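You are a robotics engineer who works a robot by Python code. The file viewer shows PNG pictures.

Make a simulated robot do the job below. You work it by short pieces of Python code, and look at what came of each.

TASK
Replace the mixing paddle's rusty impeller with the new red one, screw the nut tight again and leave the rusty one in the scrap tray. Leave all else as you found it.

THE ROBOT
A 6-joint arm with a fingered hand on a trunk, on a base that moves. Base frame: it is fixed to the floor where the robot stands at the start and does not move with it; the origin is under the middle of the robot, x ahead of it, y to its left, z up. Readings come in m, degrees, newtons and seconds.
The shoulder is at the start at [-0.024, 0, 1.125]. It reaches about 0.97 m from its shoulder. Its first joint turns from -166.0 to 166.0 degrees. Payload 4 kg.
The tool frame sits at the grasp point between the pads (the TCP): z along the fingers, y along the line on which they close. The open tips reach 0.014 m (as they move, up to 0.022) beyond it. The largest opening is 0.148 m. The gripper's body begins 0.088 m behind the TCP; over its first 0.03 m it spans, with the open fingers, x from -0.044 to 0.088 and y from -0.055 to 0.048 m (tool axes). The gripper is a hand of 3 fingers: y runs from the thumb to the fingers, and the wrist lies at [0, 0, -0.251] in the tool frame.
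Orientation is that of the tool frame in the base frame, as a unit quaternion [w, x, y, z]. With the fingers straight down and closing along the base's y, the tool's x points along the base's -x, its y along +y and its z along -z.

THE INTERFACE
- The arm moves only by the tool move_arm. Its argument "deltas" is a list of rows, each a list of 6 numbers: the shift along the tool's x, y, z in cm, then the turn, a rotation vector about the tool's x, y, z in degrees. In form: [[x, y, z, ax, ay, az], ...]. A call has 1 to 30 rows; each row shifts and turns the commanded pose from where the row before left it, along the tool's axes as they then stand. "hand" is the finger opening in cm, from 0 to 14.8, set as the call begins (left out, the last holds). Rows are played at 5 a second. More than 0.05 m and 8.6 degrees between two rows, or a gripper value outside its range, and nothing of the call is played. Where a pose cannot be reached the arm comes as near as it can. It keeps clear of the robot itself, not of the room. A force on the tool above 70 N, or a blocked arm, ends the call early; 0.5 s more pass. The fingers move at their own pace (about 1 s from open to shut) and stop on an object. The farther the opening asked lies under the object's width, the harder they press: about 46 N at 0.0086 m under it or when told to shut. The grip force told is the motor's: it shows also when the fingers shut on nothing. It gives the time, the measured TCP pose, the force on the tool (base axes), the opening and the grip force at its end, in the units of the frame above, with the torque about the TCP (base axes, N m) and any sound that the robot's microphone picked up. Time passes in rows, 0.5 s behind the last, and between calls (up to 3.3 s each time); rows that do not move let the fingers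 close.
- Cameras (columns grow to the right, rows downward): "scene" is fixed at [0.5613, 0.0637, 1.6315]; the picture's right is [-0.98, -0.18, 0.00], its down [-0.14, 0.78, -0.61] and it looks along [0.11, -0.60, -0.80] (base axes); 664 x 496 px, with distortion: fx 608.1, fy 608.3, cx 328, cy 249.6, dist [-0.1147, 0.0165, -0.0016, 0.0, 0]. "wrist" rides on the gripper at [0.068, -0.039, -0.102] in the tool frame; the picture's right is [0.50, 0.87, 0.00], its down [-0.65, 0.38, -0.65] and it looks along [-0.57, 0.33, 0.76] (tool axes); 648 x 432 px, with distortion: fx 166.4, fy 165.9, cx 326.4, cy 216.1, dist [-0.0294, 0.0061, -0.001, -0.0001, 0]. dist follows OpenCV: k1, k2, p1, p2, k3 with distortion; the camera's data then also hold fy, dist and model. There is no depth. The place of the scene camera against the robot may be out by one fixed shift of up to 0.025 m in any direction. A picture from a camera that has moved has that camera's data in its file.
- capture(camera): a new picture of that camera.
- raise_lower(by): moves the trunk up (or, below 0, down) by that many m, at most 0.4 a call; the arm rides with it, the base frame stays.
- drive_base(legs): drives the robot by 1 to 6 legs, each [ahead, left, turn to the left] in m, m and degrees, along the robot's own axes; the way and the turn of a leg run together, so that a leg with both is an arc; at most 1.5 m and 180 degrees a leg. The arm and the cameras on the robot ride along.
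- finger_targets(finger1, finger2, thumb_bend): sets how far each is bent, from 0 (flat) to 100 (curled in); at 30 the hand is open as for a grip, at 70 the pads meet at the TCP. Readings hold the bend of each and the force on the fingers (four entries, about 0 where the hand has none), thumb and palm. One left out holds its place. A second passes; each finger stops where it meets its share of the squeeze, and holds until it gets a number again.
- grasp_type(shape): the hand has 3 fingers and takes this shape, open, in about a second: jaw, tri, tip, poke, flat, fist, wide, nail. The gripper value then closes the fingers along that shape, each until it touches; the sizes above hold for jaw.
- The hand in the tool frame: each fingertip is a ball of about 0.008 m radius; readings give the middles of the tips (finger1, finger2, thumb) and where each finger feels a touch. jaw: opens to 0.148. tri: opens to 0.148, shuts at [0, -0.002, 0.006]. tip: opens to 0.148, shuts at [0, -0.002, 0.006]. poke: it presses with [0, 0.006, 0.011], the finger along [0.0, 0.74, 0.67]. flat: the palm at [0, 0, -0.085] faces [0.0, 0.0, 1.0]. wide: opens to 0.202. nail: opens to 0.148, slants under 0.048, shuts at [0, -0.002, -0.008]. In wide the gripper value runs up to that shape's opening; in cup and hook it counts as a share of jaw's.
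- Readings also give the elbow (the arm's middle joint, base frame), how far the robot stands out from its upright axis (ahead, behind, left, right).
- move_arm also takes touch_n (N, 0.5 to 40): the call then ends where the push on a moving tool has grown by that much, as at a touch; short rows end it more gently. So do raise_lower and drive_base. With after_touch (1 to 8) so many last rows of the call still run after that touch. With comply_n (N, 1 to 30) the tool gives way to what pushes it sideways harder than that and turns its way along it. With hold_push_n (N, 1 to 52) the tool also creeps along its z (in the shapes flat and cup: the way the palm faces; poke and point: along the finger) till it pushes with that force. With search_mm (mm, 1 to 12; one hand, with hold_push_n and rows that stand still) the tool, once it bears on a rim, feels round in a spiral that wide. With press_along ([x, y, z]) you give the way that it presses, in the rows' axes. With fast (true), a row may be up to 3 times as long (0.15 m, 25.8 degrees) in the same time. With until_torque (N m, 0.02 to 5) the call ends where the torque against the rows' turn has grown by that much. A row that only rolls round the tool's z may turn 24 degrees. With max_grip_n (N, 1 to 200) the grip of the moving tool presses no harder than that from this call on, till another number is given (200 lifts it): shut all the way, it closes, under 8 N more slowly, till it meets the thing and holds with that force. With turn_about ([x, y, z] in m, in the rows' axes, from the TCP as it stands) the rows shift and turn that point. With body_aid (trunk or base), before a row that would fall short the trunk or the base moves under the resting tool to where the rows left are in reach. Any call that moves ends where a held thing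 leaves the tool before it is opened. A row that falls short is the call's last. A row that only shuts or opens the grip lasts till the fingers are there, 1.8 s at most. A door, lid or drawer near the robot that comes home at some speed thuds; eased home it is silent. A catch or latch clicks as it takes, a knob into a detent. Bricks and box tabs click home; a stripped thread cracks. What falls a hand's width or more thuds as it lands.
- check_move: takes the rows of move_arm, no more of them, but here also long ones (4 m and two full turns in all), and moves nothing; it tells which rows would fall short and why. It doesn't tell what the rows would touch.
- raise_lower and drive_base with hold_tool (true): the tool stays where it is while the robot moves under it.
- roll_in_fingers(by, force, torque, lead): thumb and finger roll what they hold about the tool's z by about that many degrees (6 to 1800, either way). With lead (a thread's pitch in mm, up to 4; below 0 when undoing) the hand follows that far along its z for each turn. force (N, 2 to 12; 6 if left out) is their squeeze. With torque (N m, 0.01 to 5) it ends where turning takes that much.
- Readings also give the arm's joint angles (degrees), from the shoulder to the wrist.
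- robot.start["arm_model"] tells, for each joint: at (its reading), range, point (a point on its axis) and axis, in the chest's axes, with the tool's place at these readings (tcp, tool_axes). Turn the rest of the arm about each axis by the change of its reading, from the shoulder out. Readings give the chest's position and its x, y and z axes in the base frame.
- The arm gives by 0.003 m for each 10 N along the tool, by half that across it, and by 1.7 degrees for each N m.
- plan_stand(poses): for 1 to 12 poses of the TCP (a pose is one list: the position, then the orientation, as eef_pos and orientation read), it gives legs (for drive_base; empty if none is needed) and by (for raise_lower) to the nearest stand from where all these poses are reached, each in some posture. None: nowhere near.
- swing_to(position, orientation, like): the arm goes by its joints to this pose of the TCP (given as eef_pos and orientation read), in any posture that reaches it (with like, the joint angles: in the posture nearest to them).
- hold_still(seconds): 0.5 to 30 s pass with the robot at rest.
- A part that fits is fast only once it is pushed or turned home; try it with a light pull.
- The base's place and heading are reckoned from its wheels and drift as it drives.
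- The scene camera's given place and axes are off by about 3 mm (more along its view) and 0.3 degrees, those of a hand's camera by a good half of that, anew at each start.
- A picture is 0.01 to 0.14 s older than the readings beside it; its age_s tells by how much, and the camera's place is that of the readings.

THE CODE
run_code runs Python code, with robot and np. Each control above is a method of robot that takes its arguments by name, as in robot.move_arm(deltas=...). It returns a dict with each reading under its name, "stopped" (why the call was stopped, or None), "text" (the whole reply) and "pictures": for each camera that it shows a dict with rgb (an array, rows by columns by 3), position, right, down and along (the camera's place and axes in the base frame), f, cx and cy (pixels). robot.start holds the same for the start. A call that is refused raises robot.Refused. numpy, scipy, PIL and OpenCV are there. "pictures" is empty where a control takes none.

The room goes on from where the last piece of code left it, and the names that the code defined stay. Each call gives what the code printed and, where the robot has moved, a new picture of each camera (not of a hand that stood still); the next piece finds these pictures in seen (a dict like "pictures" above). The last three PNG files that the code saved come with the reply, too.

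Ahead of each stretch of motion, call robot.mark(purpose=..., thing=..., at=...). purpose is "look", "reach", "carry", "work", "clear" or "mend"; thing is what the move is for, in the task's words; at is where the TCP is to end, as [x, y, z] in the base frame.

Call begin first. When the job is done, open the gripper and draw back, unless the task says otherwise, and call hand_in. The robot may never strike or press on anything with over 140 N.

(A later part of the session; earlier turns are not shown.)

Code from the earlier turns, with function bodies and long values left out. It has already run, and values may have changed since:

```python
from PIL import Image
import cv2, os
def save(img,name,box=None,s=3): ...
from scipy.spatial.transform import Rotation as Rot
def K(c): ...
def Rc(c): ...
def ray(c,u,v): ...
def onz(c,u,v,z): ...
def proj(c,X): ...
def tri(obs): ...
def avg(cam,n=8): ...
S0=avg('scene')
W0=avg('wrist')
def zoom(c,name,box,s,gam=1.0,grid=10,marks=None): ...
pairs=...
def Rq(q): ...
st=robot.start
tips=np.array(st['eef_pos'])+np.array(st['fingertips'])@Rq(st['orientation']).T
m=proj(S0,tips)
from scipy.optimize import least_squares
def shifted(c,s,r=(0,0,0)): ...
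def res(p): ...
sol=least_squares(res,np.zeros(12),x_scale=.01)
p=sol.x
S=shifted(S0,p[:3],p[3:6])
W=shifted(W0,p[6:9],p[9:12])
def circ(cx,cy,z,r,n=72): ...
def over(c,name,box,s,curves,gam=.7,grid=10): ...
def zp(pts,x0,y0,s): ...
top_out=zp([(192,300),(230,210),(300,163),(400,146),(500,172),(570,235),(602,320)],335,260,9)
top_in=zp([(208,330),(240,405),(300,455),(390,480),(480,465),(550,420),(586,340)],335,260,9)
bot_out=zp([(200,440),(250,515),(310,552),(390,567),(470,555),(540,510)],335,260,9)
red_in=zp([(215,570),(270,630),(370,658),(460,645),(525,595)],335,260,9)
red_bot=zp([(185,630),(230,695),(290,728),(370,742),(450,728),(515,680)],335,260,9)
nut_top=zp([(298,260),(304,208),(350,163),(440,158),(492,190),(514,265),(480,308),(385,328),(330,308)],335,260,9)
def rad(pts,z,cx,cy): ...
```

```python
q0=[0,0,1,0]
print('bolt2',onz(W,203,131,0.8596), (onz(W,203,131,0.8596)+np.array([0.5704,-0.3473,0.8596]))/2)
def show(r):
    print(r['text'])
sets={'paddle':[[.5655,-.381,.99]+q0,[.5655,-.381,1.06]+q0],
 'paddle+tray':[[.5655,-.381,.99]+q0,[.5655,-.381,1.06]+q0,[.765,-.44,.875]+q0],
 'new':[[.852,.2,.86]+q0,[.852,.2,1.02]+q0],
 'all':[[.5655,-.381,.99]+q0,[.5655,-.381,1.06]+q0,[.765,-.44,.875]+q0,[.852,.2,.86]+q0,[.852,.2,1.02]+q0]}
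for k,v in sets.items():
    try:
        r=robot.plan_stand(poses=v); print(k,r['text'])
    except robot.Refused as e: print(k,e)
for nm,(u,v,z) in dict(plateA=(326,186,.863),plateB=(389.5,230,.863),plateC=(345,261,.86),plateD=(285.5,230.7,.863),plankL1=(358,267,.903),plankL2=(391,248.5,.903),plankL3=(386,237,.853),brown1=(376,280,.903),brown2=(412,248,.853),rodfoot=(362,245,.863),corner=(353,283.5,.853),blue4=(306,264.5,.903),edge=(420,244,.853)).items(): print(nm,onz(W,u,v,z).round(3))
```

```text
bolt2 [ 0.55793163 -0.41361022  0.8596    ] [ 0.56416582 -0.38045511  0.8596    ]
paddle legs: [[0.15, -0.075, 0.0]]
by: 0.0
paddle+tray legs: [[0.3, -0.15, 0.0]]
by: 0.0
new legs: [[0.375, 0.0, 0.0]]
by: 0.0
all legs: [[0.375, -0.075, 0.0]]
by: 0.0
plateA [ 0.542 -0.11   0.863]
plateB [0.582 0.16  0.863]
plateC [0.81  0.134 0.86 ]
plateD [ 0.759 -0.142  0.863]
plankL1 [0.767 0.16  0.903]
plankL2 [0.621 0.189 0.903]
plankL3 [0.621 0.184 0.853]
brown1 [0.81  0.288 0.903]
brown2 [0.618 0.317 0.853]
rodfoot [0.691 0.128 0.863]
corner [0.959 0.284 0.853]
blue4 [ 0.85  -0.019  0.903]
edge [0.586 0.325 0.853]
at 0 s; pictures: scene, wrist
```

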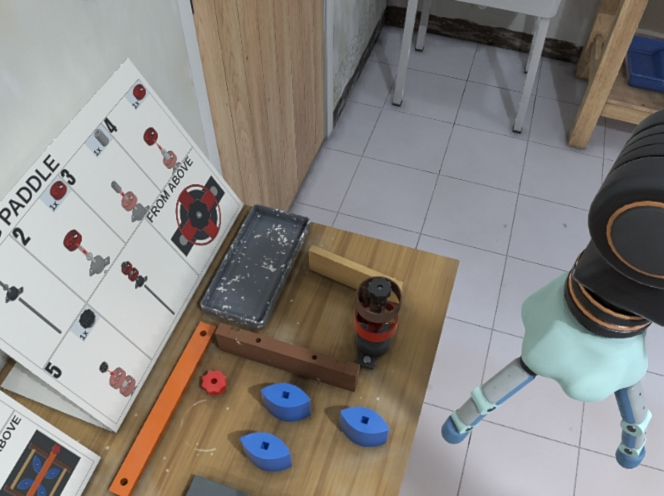

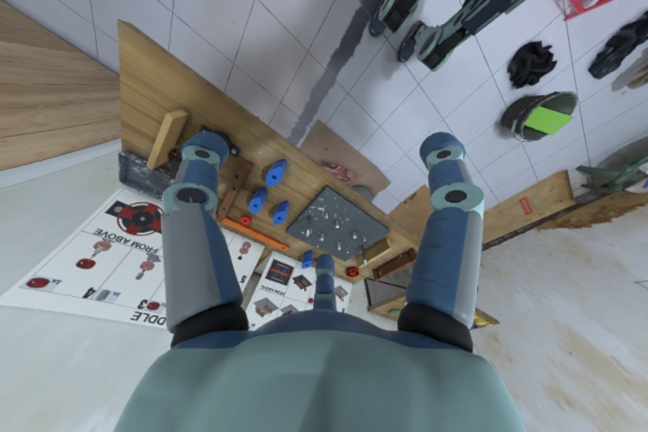

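```python
zoom(W0,'a.png',(340,0,560,110),6,0.6)
zoom(W0,'b.png',(270,90,450,240),6,0.7)
for u,v in [(375,35),(403,60),(432,70),(396,32)]:
    print((u,v),[onz(W,u,v,z).round(2) for z in (0,.05,.2,.4)])
print('sheet',[onz(W,u,v,0).round(2) for u,v in [(318,119),(389,182),(360,188),(340,170)]])
def rows_to(p0,R0,p1,R1,step=.045,astep=8.,n=None):
    p0=np.array(p0,float);p1=np.array(p1,float)
    rv=Rot.from_matrix(R0.T@R1).as_rotvec()
    if n is None: n=max(1,int(np.ceil(max(np.linalg.norm(p1-p0)/step,np.degrees(np.linalg.norm(rv))/astep))))
    rows=[];R=R0
    for i in range(n):
        rows.append(list(R.T@(p1-p0)/n*100)+list(np.degrees(rv/n))); R=R@Rot.from_rotvec(rv/n).as_matrix()
    return [[float(x) for x in r] for r in rows]
R0=Rq(q0)
for tgt in ([.5655,-.381,1.05],[.45,-.35,.99],[.5,-.38,.99],[.55,-.30,.87],[.55,.30,.87],[.6,.3,.87],[.6,.0,.87],[.65,.0,.87]):
    print(tgt,robot.check_move(deltas=rows_to(st['eef_pos'],R0,tgt,R0,n=1))['text'])
```

```text
(375, 35) [array([ 0.07, -0.09,  0.  ]), array([ 0.08, -0.09,  0.05]), array([ 0.12, -0.11,  0.2 ]), array([ 0.16, -0.13,  0.4 ])]
(403, 60) [array([0.07, 0.11, 0.  ]), array([0.08, 0.1 , 0.05]), array([0.11, 0.06, 0.2 ]), array([0.16, 0.  , 0.4 ])]
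(432, 70) [array([0.01, 0.29, 0.  ]), array([0.03, 0.27, 0.05]), array([0.07, 0.21, 0.2 ]), array([0.12, 0.12, 0.4 ])]
(396, 32) [array([ 0.01, -0.  ,  0.  ]), array([ 0.02, -0.01,  0.05]), array([ 0.06, -0.04,  0.2 ]), array([ 0.12, -0.07,  0.4 ])]
sheet [array([ 0.57, -0.16,  0.  ]), array([0.68, 0.59, 0.  ]), array([0.85, 0.41, 0.  ]), array([0.8 , 0.17, 0.  ])]
[0.5655, -0.381, 1.05] every row is in reach
fingertips at the last pose, as now bent (base frame): [[0.496, -0.341, 1.043], [0.638, -0.341, 1.044], [0.567, -0.464, 1.043]]
[0.45, -0.35, 0.99] every row is in reach
fingertips at the last pose, as now bent (base frame): [[0.38, -0.31, 0.983], [0.522, -0.31, 0.983], [0.451, -0.433, 0.983]]
[0.5, -0.38, 0.99] every row is in reach
fingertips at the last pose, as now bent (base frame): [[0.43, -0.34, 0.983], [0.572, -0.34, 0.983], [0.501, -0.463, 0.983]]
[0.55, -0.3, 0.87] every row is in reach
fingertips at the last pose, as now bent (base frame): [[0.48, -0.26, 0.863], [0.622, -0.26, 0.864], [0.551, -0.383, 0.863]]
[0.55, 0.3, 0.87] every row is in reach
fingertips at the last pose, as now bent (base frame): [[0.48, 0.34, 0.863], [0.622, 0.34, 0.863], [0.551, 0.217, 0.863]]
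[0.6, 0.3, 0.87] every row is in reach
fingertips at the last pose, as now bent (base frame): [[0.53, 0.34, 0.863], [0.672, 0.34, 0.863], [0.601, 0.217, 0.863]]
[0.6, 0.0, 0.87] every row is in reach
fingertips at the last pose, as now bent (base frame): [[0.53, 0.04, 0.863], [0.672, 0.04, 0.864], [0.601, -0.083, 0.863]]
[0.65, 0.0, 0.87] every row is in reach
fingertips at the last pose, as now bent (base frame): [[0.58, 0.04, 0.863], [0.722, 0.04, 0.864], [0.651, -0.083, 0.864]]
at 0 s; pictures: scene, wrist, a.png, b.png
```

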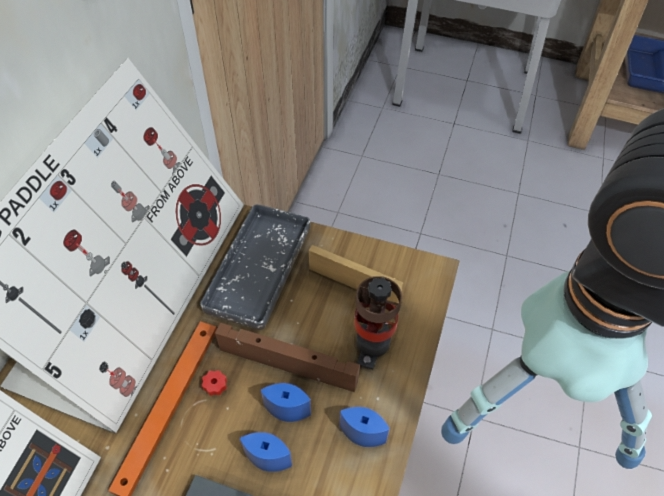

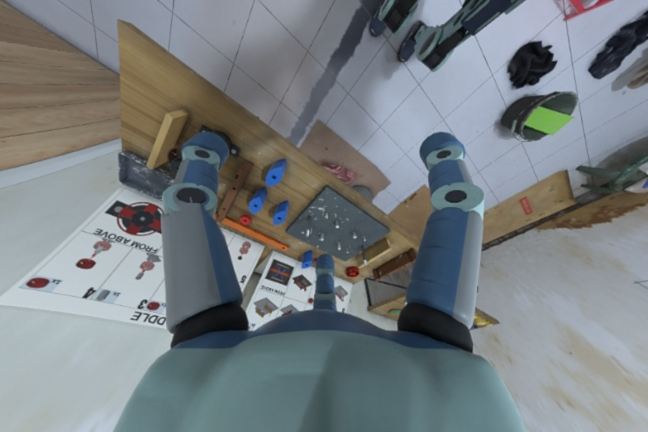

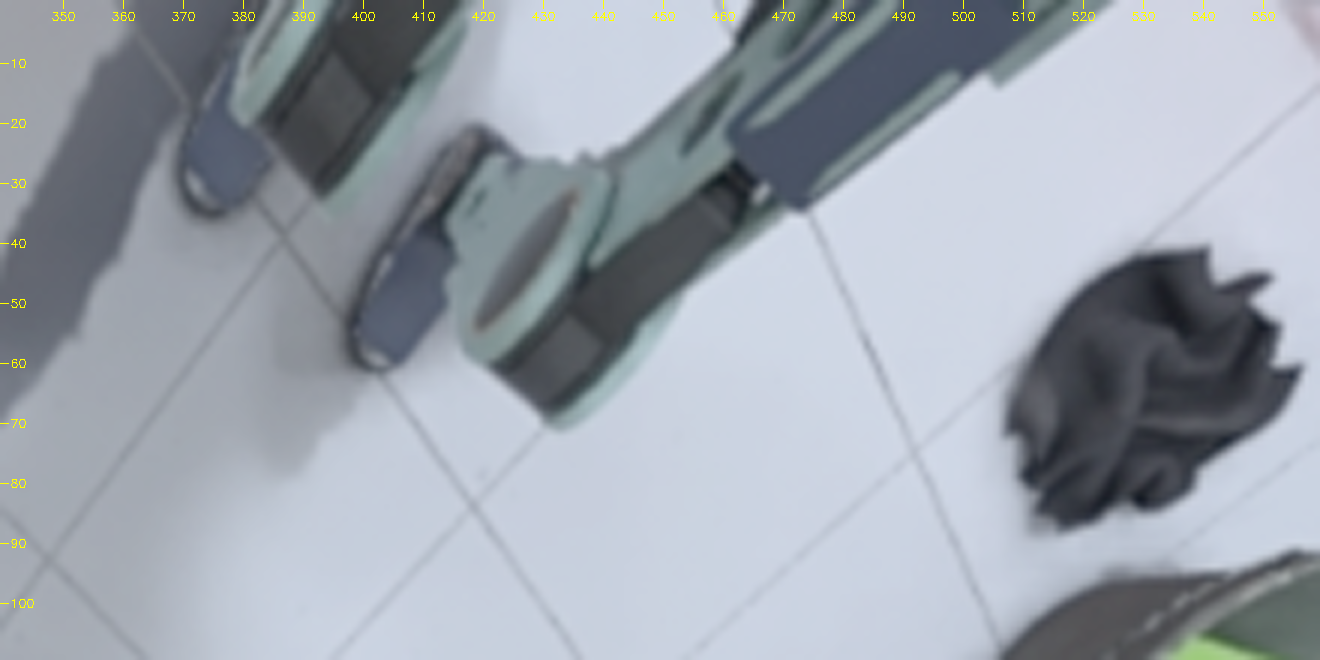

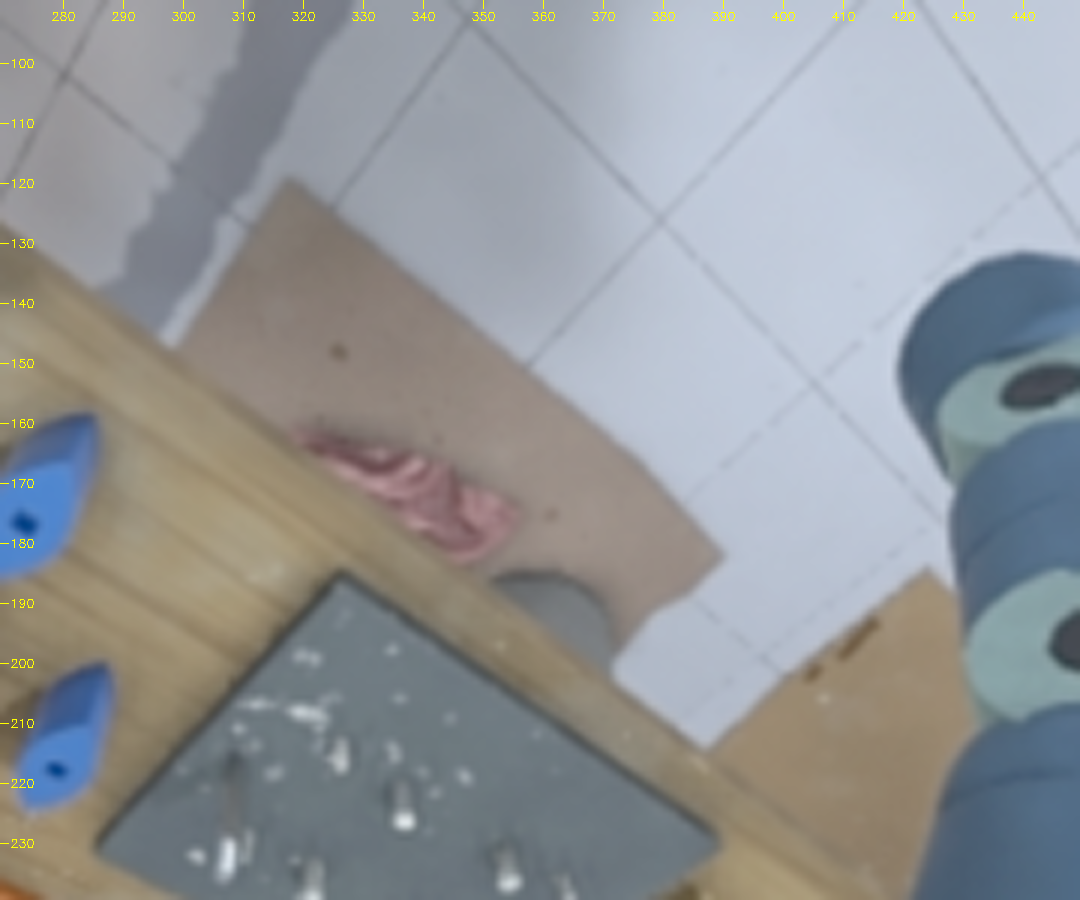

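```python
robot.mark(purpose='reach',thing='nut of the mixing paddle',at=[0.565,-0.381,0.995])
r=robot.grasp_type(shape='tip'); show(r)
r=robot.drive_base(legs=[[0.32,-0.09,0]]); show(r)
last=r
```

```text
time_s: 0.9
eef_pos: [0.4101, -0.1859, 1.154]
orientation: [0.0, 0.0, 1.0, 0.0]
ft_force: [0.7, -0.3, -0.2]
moment: [0.01, 0.03, -0.02]
width: 0.1477
grasp_force: 0.1
shape: tip
bend: [30.0, 30.0, 30.0]
finger forces: [0.0, 0.0, 0.0, 0.0, 0.1, 0.1]
fingertips: [[0.0717, 0.0406, 0.0059], [-0.0711, 0.0409, 0.006], [-0.0001, -0.0817, 0.0057]]
joint angles: [25.3, 8.1, 0.0, 93.4, 3.4, 71.6, -116.2]
elbow: [0.1069, -0.0405, 1.4783]
trunk travel left (down, up): [-0.275, 0.042]
robot x, y, heading: [-0.0001, -0.0007, 0.1]
stands out: [0.494, 0.278, 0.352, 0.277]
chest position: [-0.0535, -0.0, 1.1291]
chest axes: [[0.9912, 0.0, -0.1322], [0.0, 1.0, 0.0], [0.1322, 0.0, 0.9912]]
time_s: 3.4
eef_pos: [0.7261, -0.2778, 1.1533]
orientation: [0.0, 0.001, 1.0, 0.0]
ft_force: [0.1, 0.1, 0.3]
moment: [0.01, 0.01, -0.03]
width: 0.1477
grasp_force: 0.0
shape: tip
bend: [30.0, 30.0, 30.0]
finger forces: [0.1, 0.0, 0.0, 0.0, 0.1, 0.0]
fingertips: [[0.0717, 0.0406, 0.0059], [-0.0711, 0.0409, 0.006], [-0.0001, -0.0817, 0.0057]]
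joint angles: [25.3, 8.1, 0.0, 93.4, 3.4, 71.6, -116.2]
elbow: [0.4218, -0.1269, 1.4776]
trunk travel left (down, up): [-0.275, 0.042]
robot x, y, heading: [0.314, -0.0908, 0.0]
stands out: [0.494, 0.278, 0.352, 0.277]
chest position: [0.2607, -0.0893, 1.1286]
chest axes: [[0.9912, -0.0036, -0.1326], [0.0036, 1.0, 0.0], [0.1326, -0.0005, 0.9912]]
at 3 s; pictures: scene, wrist
```

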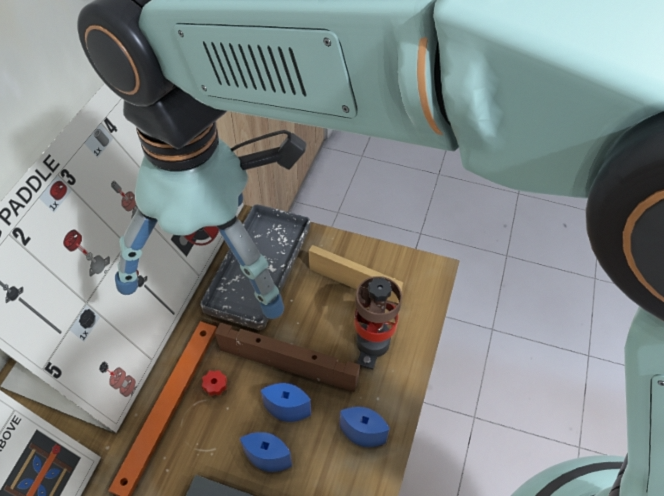

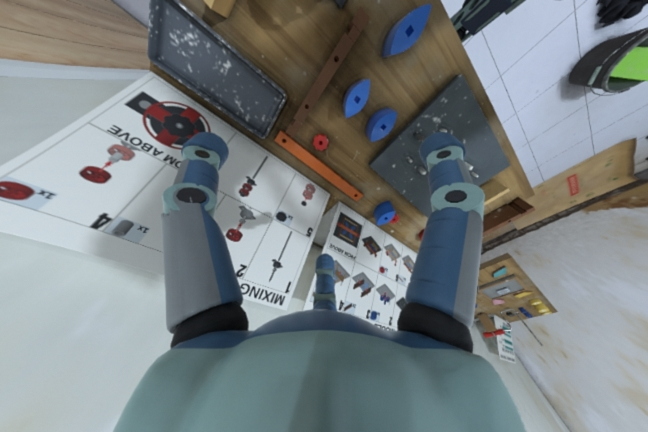

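```python
S1=avg('scene',4); W1=avg('wrist',6)
S1s=shifted(S1,p[:3],p[3:6])
def tool(r): return np.array(r['eef_pos']),Rq(r['orientation'])
tp,tR=tool(last)
tips1=tp+np.array(last['fingertips'])@tR.T
zoom(S1s,'a.png',(100,90,330,330),5,.8,marks=proj(S1s,np.vstack([tips1,W1['position'],tp+tR@[0,0,-.088],tp+tR@[0,0,-.136],tp+tR@[0,0,-.251]])))
Xs={k:tri([(S,*a),(W,*b)])[0] for k,(a,b) in pairs.items()}
m=proj(W1,np.array([Xs[k] for k in ('b1','b2','b3','knob','h1','h2','plate')]+[[.852,.2,.865]]));print(m)
zoom(W1,'b.png',(260,0,460,180),6,.7,marks=m[:-1])
zoom(W1,'c.png',(140,150,440,350),5,.9)
```

```text
[[354.15594781 101.72644565]
 [405.45589331  34.13506227]
 [380.09416109 129.20745114]
 [318.30772543 144.80309557]
 [332.37719134  62.0305413 ]
 [303.74856322 109.14348542]
 [366.48424334 166.25254489]
 [427.5151198  235.11876436]]
at 3 s; pictures: a.png, b.png, c.png
```

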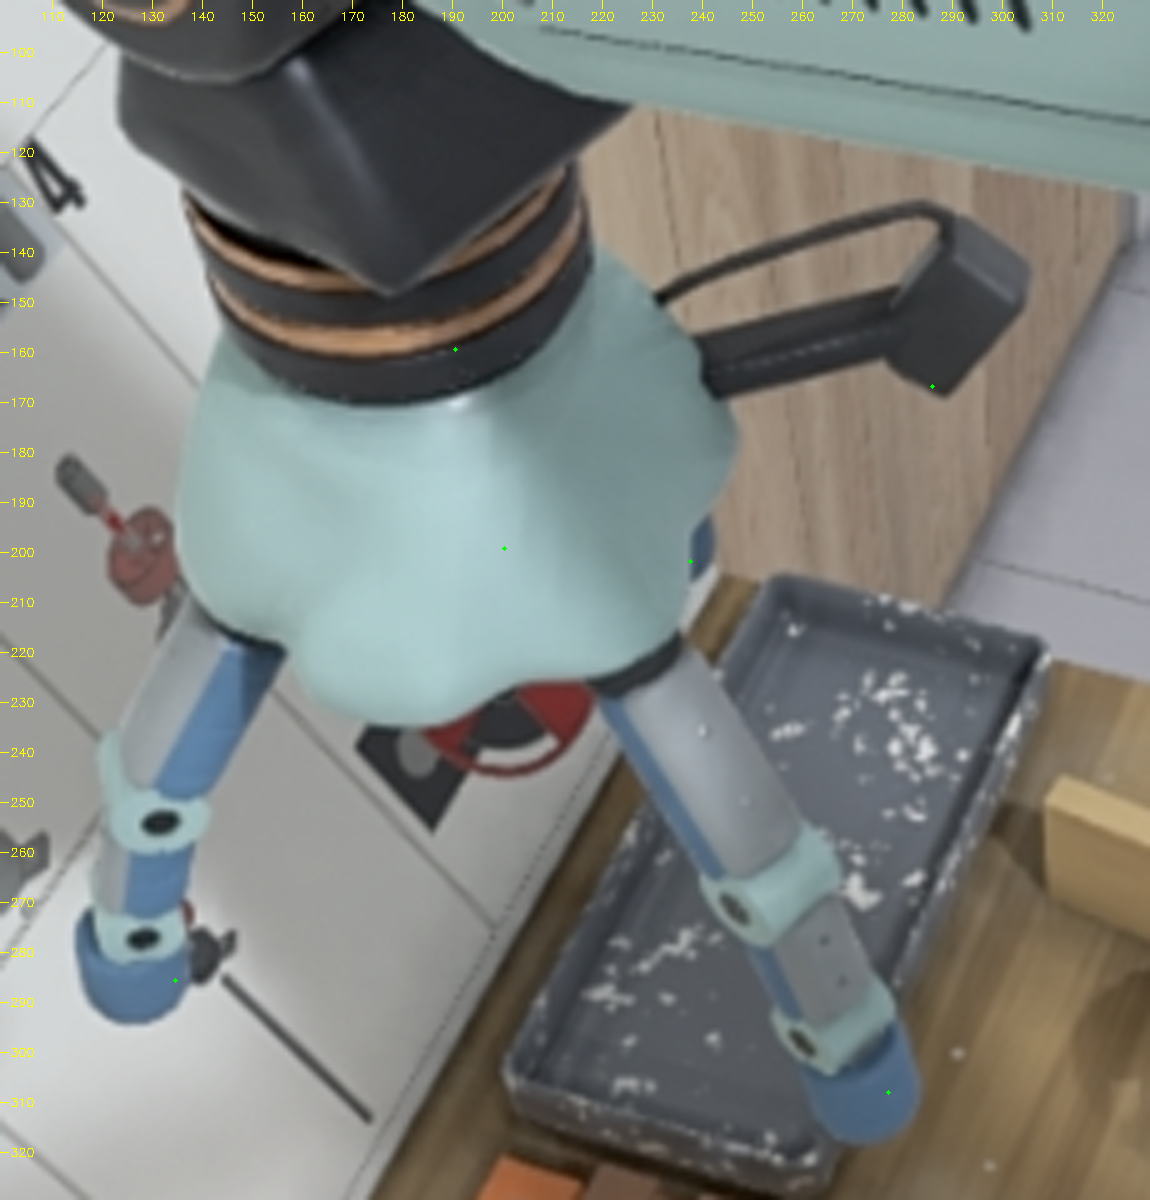

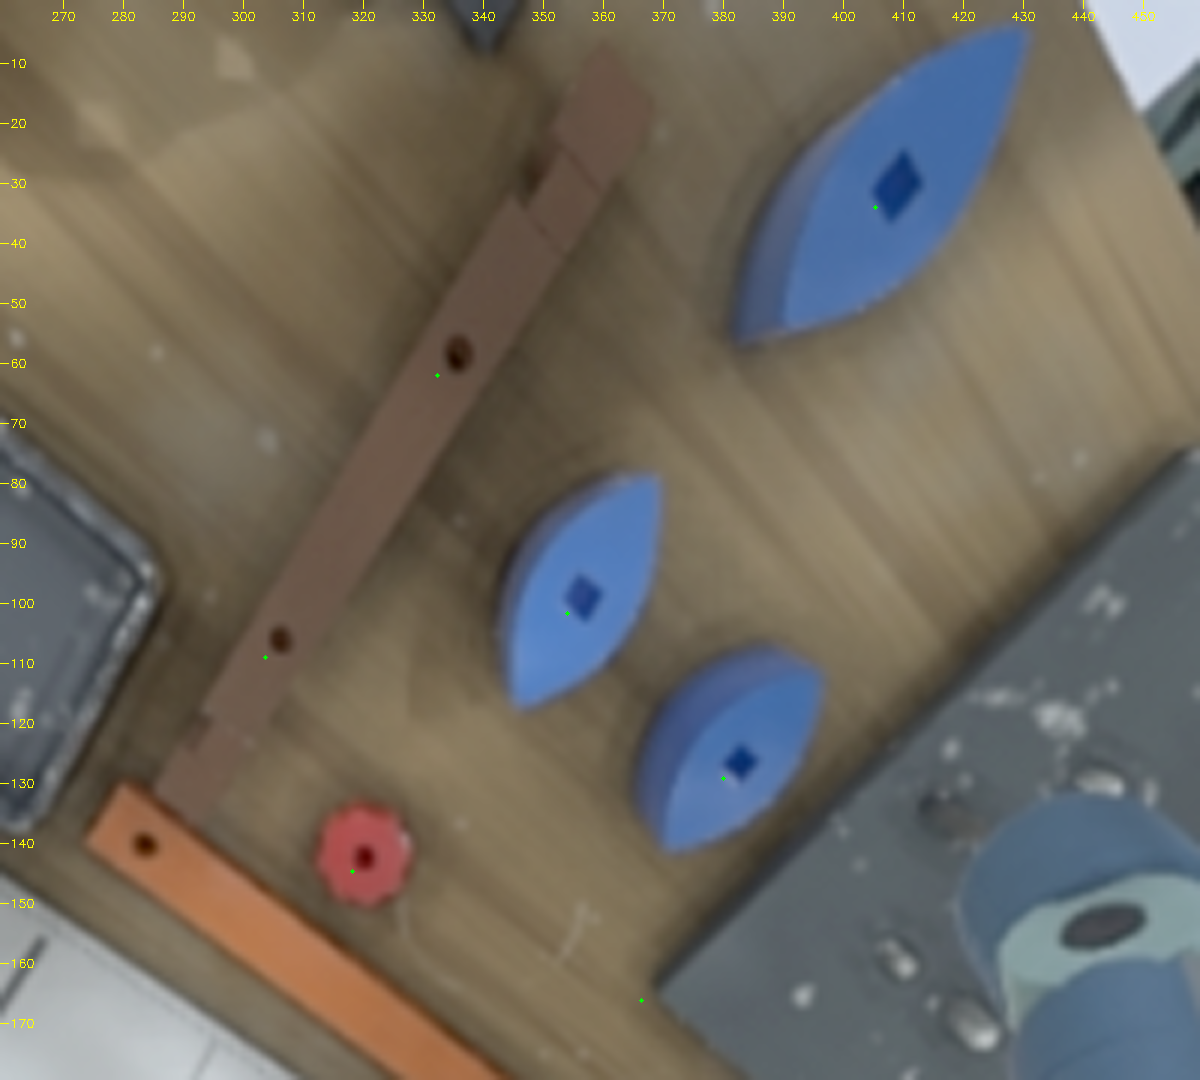

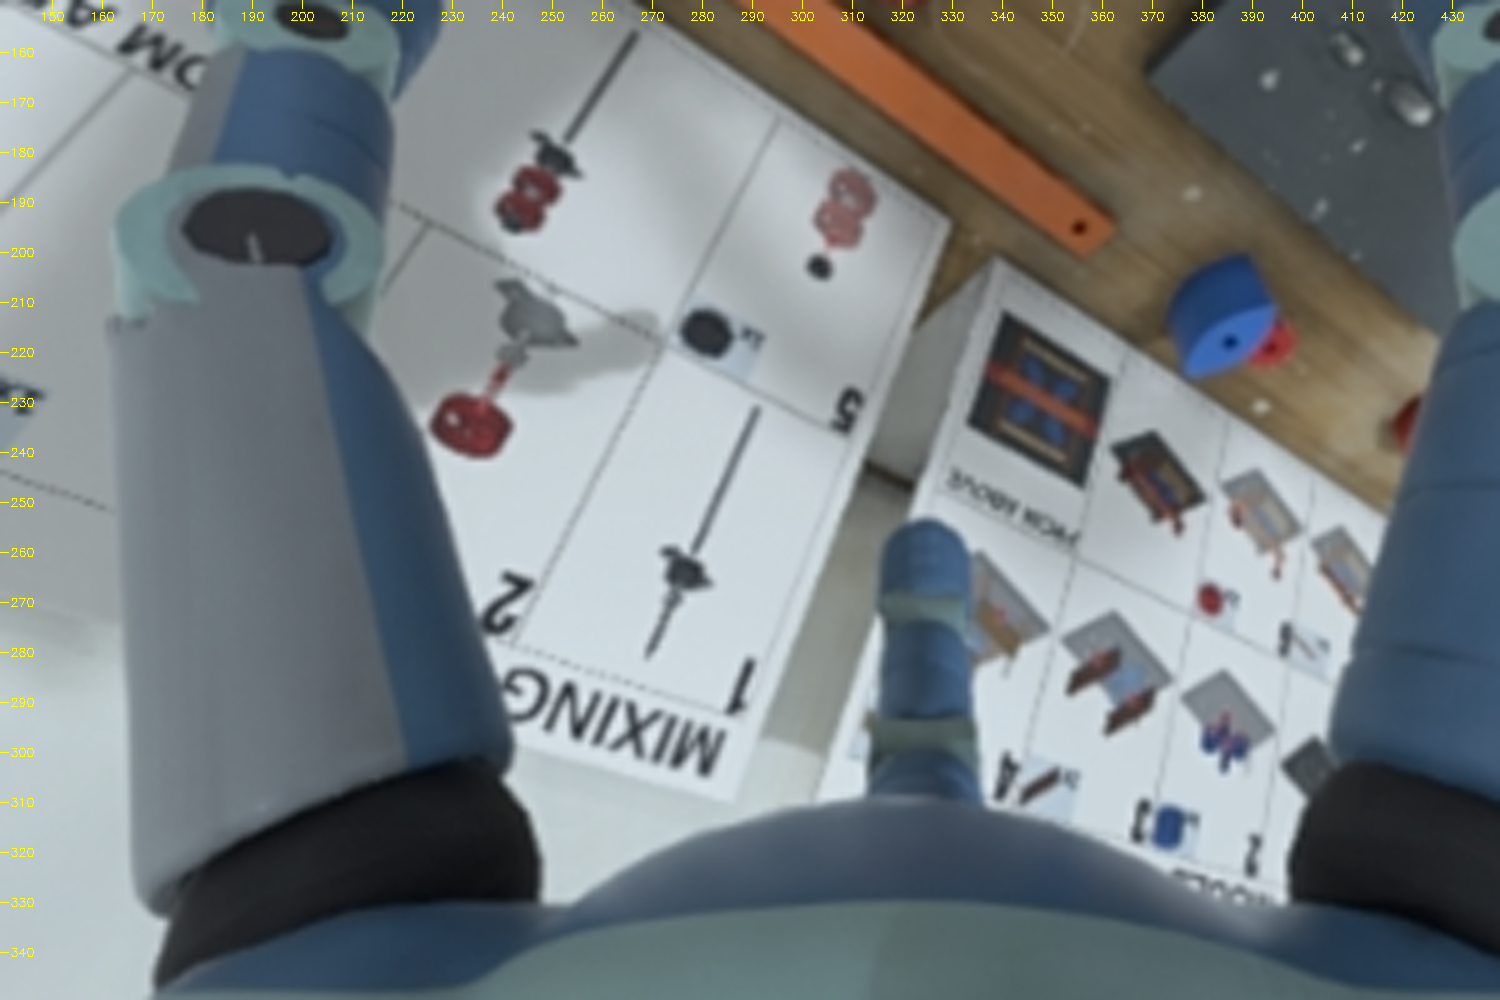

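```python
w1={'b1':(356.6,99),'b2':(409,30.5),'b3':(383,126.7),'knob':(320.3,142.3),'h1':(335.8,58.3),'h2':(306.2,106),'plate':(369,164.5)}
def moved(c,d):  # old frame -> new frame
    Rz=Rot.from_rotvec([0,0,d[2]]).as_matrix(); c=dict(c); o=np.array([.55,-.3,0])
    c['position']=Rz@(np.array(c['position'])-o)+o+[d[0],d[1],0]; R=Rz@Rc(c); c['right'],c['down'],c['along']=R.T; return c
def cams(p):
    return moved(shifted(S0,p[:3],p[3:6]),p[12:15]),moved(shifted(W0,p[6:9],p[9:12]),p[12:15]),shifted(W1,p[6:9],p[9:12])
def res(p):
    S,W,Wb=cams(p); out=[]
    for k,(a,b) in pairs.items():
        ob=[(S,*a),(W,*b)]+([(Wb,*w1[k])] if k in w1 else [])
        X,e=tri(ob); w=0.3 if k in('nut','corner','plate') else 1
        for c,u,v in ob: out+=list(w*(proj(c,X)[0]-[u,v])/(.7 if c is S else .4))
    out+=list(((proj(shifted(S0,p[:3],p[3:6]),tips[:2])-np.array([[628,454],[455,430]]))/2.5).ravel())
    out+=list(((proj(S,tips1[:2])-np.array([[272,306],[127,283]]))/2.5).ravel())
    out+=list(p[:3]/.015)+list(p[3:6]/.004)+list(p[6:9]/.0015)+list(p[9:12]/.003)+list(p[12:14]/.01)+[p[14]/.01]
    return np.array(out)
sol=least_squares(res,np.r_[p[:12],0,0,0],x_scale=.01);print(sol.x.round(4),sol.cost)
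pp=sol.x;S,W,Wb=cams(pp)
Xs={}
for k,(a,b) in pairs.items():
    X,e=tri([(S,*a),(W,*b)]+([(Wb,*w1[k])] if k in w1 else [])); print(k,X.round(4),e);Xs[k]=X
print('red',onz(W,352,271,Xs['speck'][2]+.011))
def Rpsi(psi): return Rot.from_euler('z',psi,degrees=True).as_matrix()@R0
rows=rows_to(tp,tR,[Xs['nut'][0],Xs['nut'][1],1.045],Rpsi(-90))
print(len(rows),robot.check_move(deltas=rows)['text'])
```

```text
[-0.0079 -0.0142 -0.0026 -0.0012 -0.0005 -0.0025 -0.0003  0.0008 -0.0001
  0.001   0.0015  0.0018 -0.0041  0.0018 -0.002 ] 3.4415708934242324
b1 [ 0.6586 -0.2536  0.9068] [0.0004, 0.0002, 0.0003]
b2 [ 0.5548 -0.2376  0.9069] [0.0002, 0.0001, 0.0001]
b3 [ 0.6693 -0.1842  0.907 ] [0.0003, 0.0003, 0.0002]
knob [ 0.7632 -0.2695  0.8744] [0.0003, 0.0001, 0.0004]
bolt [ 0.5643 -0.3439  0.8631] [0.0, 0.0]
h1 [ 0.6323 -0.3127  0.9067] [0.0001, 0.0002, 0.0002]
h2 [ 0.7117 -0.3249  0.9068] [0.0001, 0.0002, 0.0001]
speck [ 0.5419 -0.2905  0.8568] [0.0002, 0.0002]
nut [ 0.5595 -0.3769  0.999 ] [0.0012, 0.0012]
corner [ 0.443  -0.5447  0.8547] [0.0004, 0.0004]
plate [ 0.7515 -0.1421  0.8683] [0.0016, 0.0011, 0.0005]
red [0.84483335 0.1977292  0.86781943]
12 every row is in reach
fingertips at the last pose, as now bent (base frame): [[0.6, -0.305, 1.039], [0.6, -0.447, 1.039], [0.477, -0.376, 1.039]]
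at 3 s; pictures: scene, wrist
```

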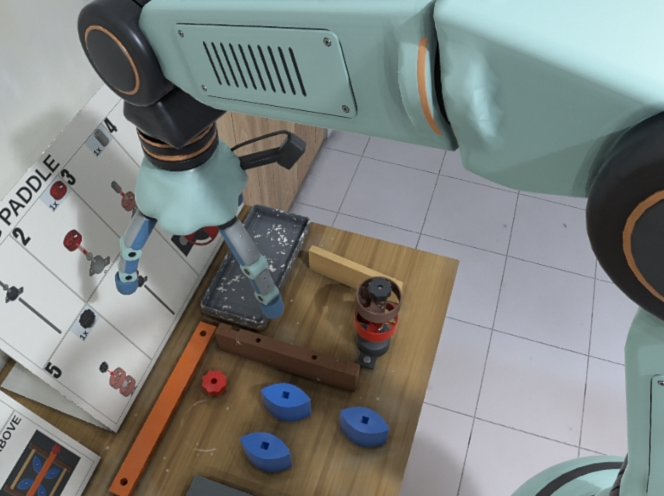

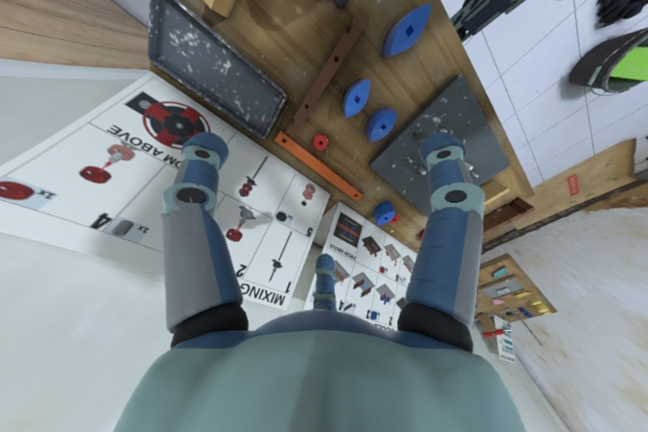

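```python
log=[]
def brief(r):
    tp,tR=tool(r); 
    M=tR@R0.T; e=Rot.from_matrix(M).as_euler('zyx',degrees=True)
    print('t',r['time_s'],'pos',r['eef_pos'],'psi/tilt',e.round(2),'F',r['ft_force'],'M',r['moment'],'w',r['width'],'g',r['grasp_force'],'ff',r['finger forces'],'\n  tips',r['fingertips'],'j',r['joint angles'],'stopped',r['stopped'])
    known=('time_s','eef_pos','orientation','ft_force','moment','width','grasp_force','shape','bend','finger forces','fingertips','joint angles','elbow','trunk travel','robot x','stands out','chest ')
    for l in r['text'].split('\n'):
        if not l.startswith(known): print('  >',l)
def mv(rows,**kw):
    global last
    last=robot.move_arm(deltas=[[float(x) for x in r] for r in rows],**kw); log.append(last); brief(last); return last
def path(pts,step=.045,astep=8.,start=None):
    # pts: list of (pos,R); rows through all of them from the measured pose
    p0,Ra=start if start is not None else tool(last); rows=[]
    for pt in pts:
        p1,Rb=pt[:2]
        rows+=rows_to(p0,Ra,p1,Rb,step=pt[2] if len(pt)>2 else step,astep=astep); p0,Ra=np.array(p1,float),Rb
    return rows
robot.mark(purpose='reach',thing='nut of the mixing paddle',at=[0.559,-0.377,0.995])
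mv(path([([.559,-.377,1.035],Rpsi(-90))]),hand=6.5)
W2=avg('wrist',6);S2=avg('scene',4);L2=last
zoom(W2,'a.png',(250,130,400,280),7,.7)
zoom(S2,'b.png',(310,200,450,380),6,.7)
```

```text
t 6.3 pos [0.5574, -0.3768, 1.0345] psi/tilt [-90.32  -0.32  -0.  ] F [0.1, 0.4, -0.4] M [-0.01, -0.04, -0.01] w 0.0639 g 0.1 ff [0.0, 0.0, 0.0, 0.0, 0.0, 0.0] 
  tips [[0.0349, 0.0198, 0.0067], [-0.0344, 0.0206, 0.0065], [0.0001, -0.0397, 0.0071]] j [49.6, 5.7, 0.0, 120.9, 8.0, 48.5, -54.6] stopped None
  > joints allow a turn about the tool's z of: [220.0, -110.0]
at 6 s; pictures: scene, wrist, a.png, b.png
```

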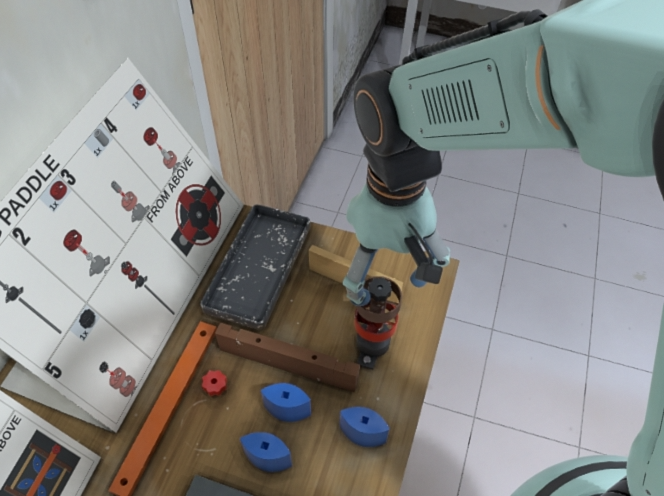

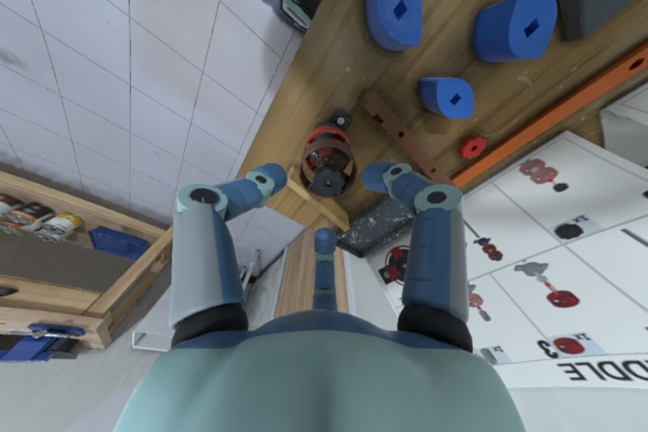

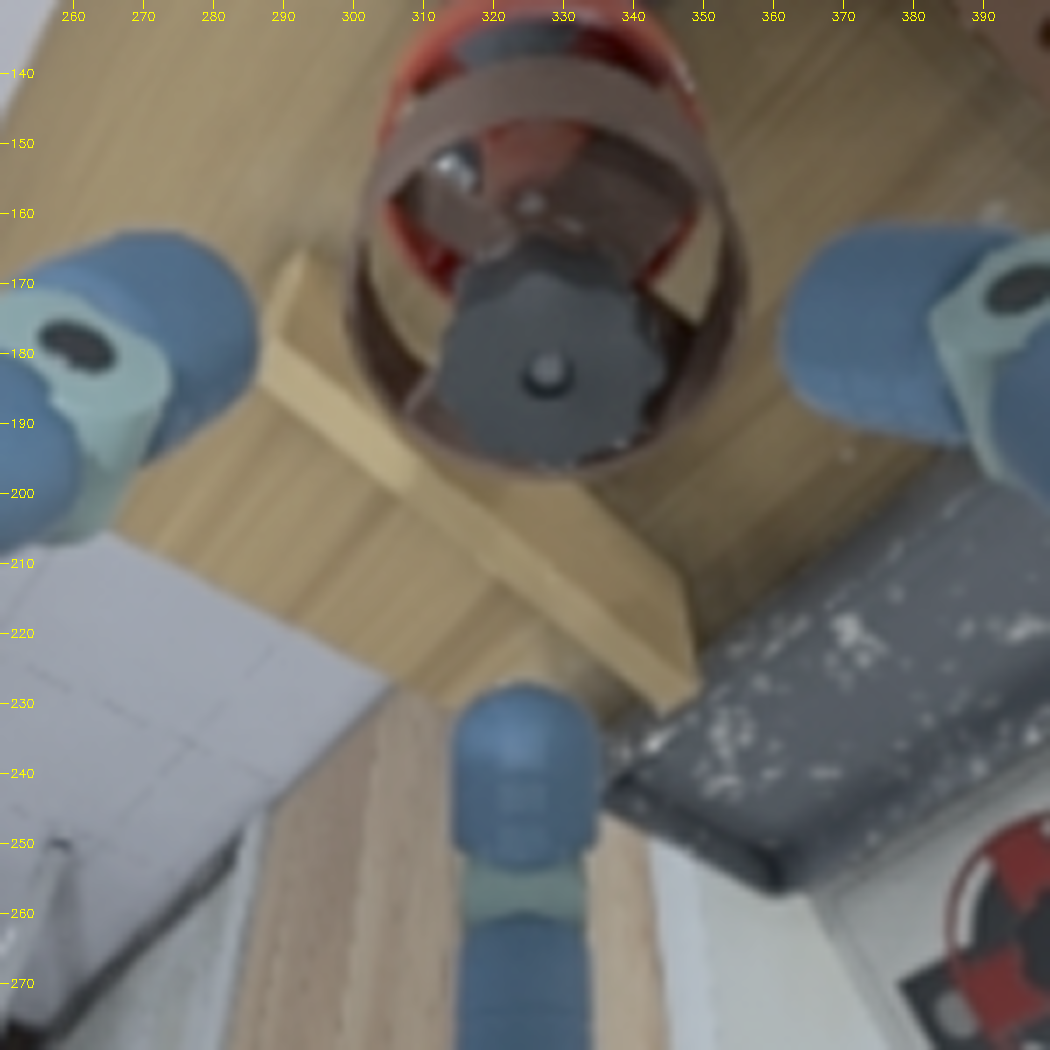

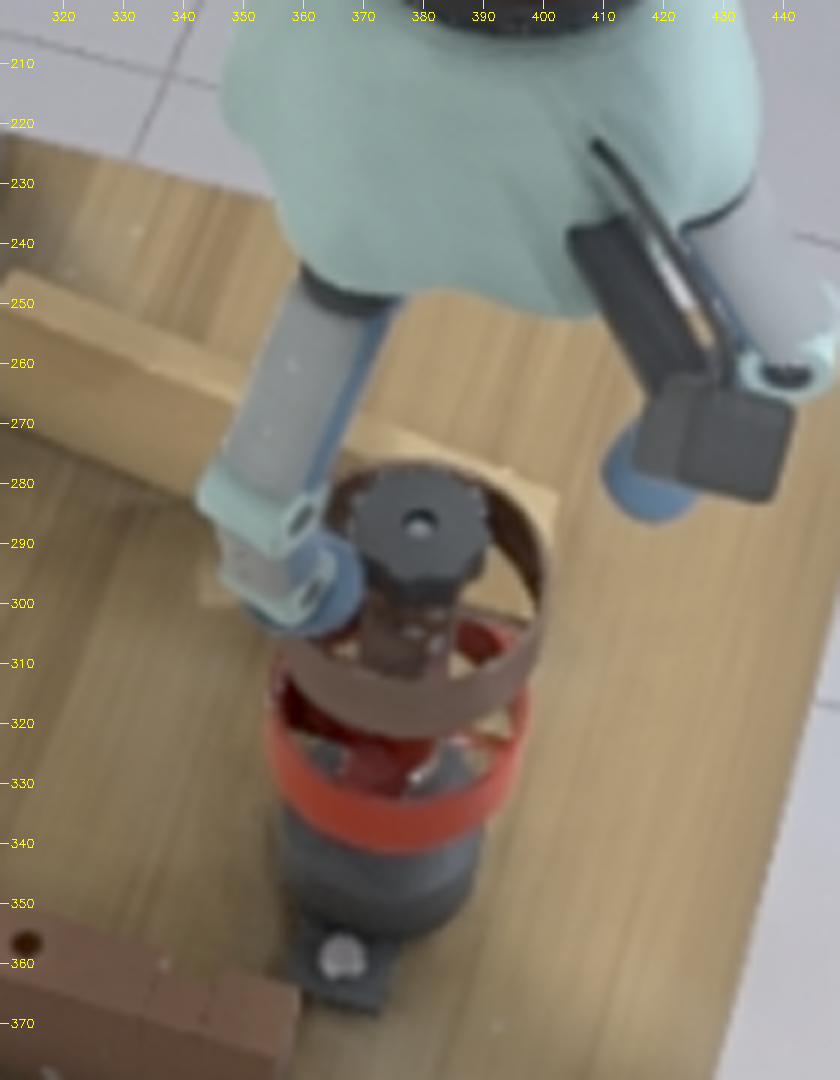

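```python
m=proj(W2,np.array([Xs[k] for k in ('b1','b2','b3','knob','h1','h2','bolt','speck','nut')]));print(m.round(1))
zoom(W2,'a.png',(320,0,560,190),6,.7,marks=m)
tp,tR=tool(L2)
tt=tp+np.array(L2['fingertips'])@tR.T
print(proj(W2,np.vstack([tt,tt.mean(0),tp])))
zoom(W2,'b.png',(295,110,362,202),13,.55,grid=5)
```

```text
[[453.8  99.7]
 [399.1  11.2]
 [529.3  29.1]
 [472.8 148.2]
 [400.  134.5]
 [432.1 170.5]
 [340.3 121. ]
 [347.9  69.8]
 [327.  184.2]]
[[372.98294349 178.56920273]
 [325.9899213  235.478333  ]
 [277.74463826 178.70314861]
 [325.55767353 201.24032888]
 [325.13864246 206.44825141]]
at 6 s; pictures: a.png, b.png
```

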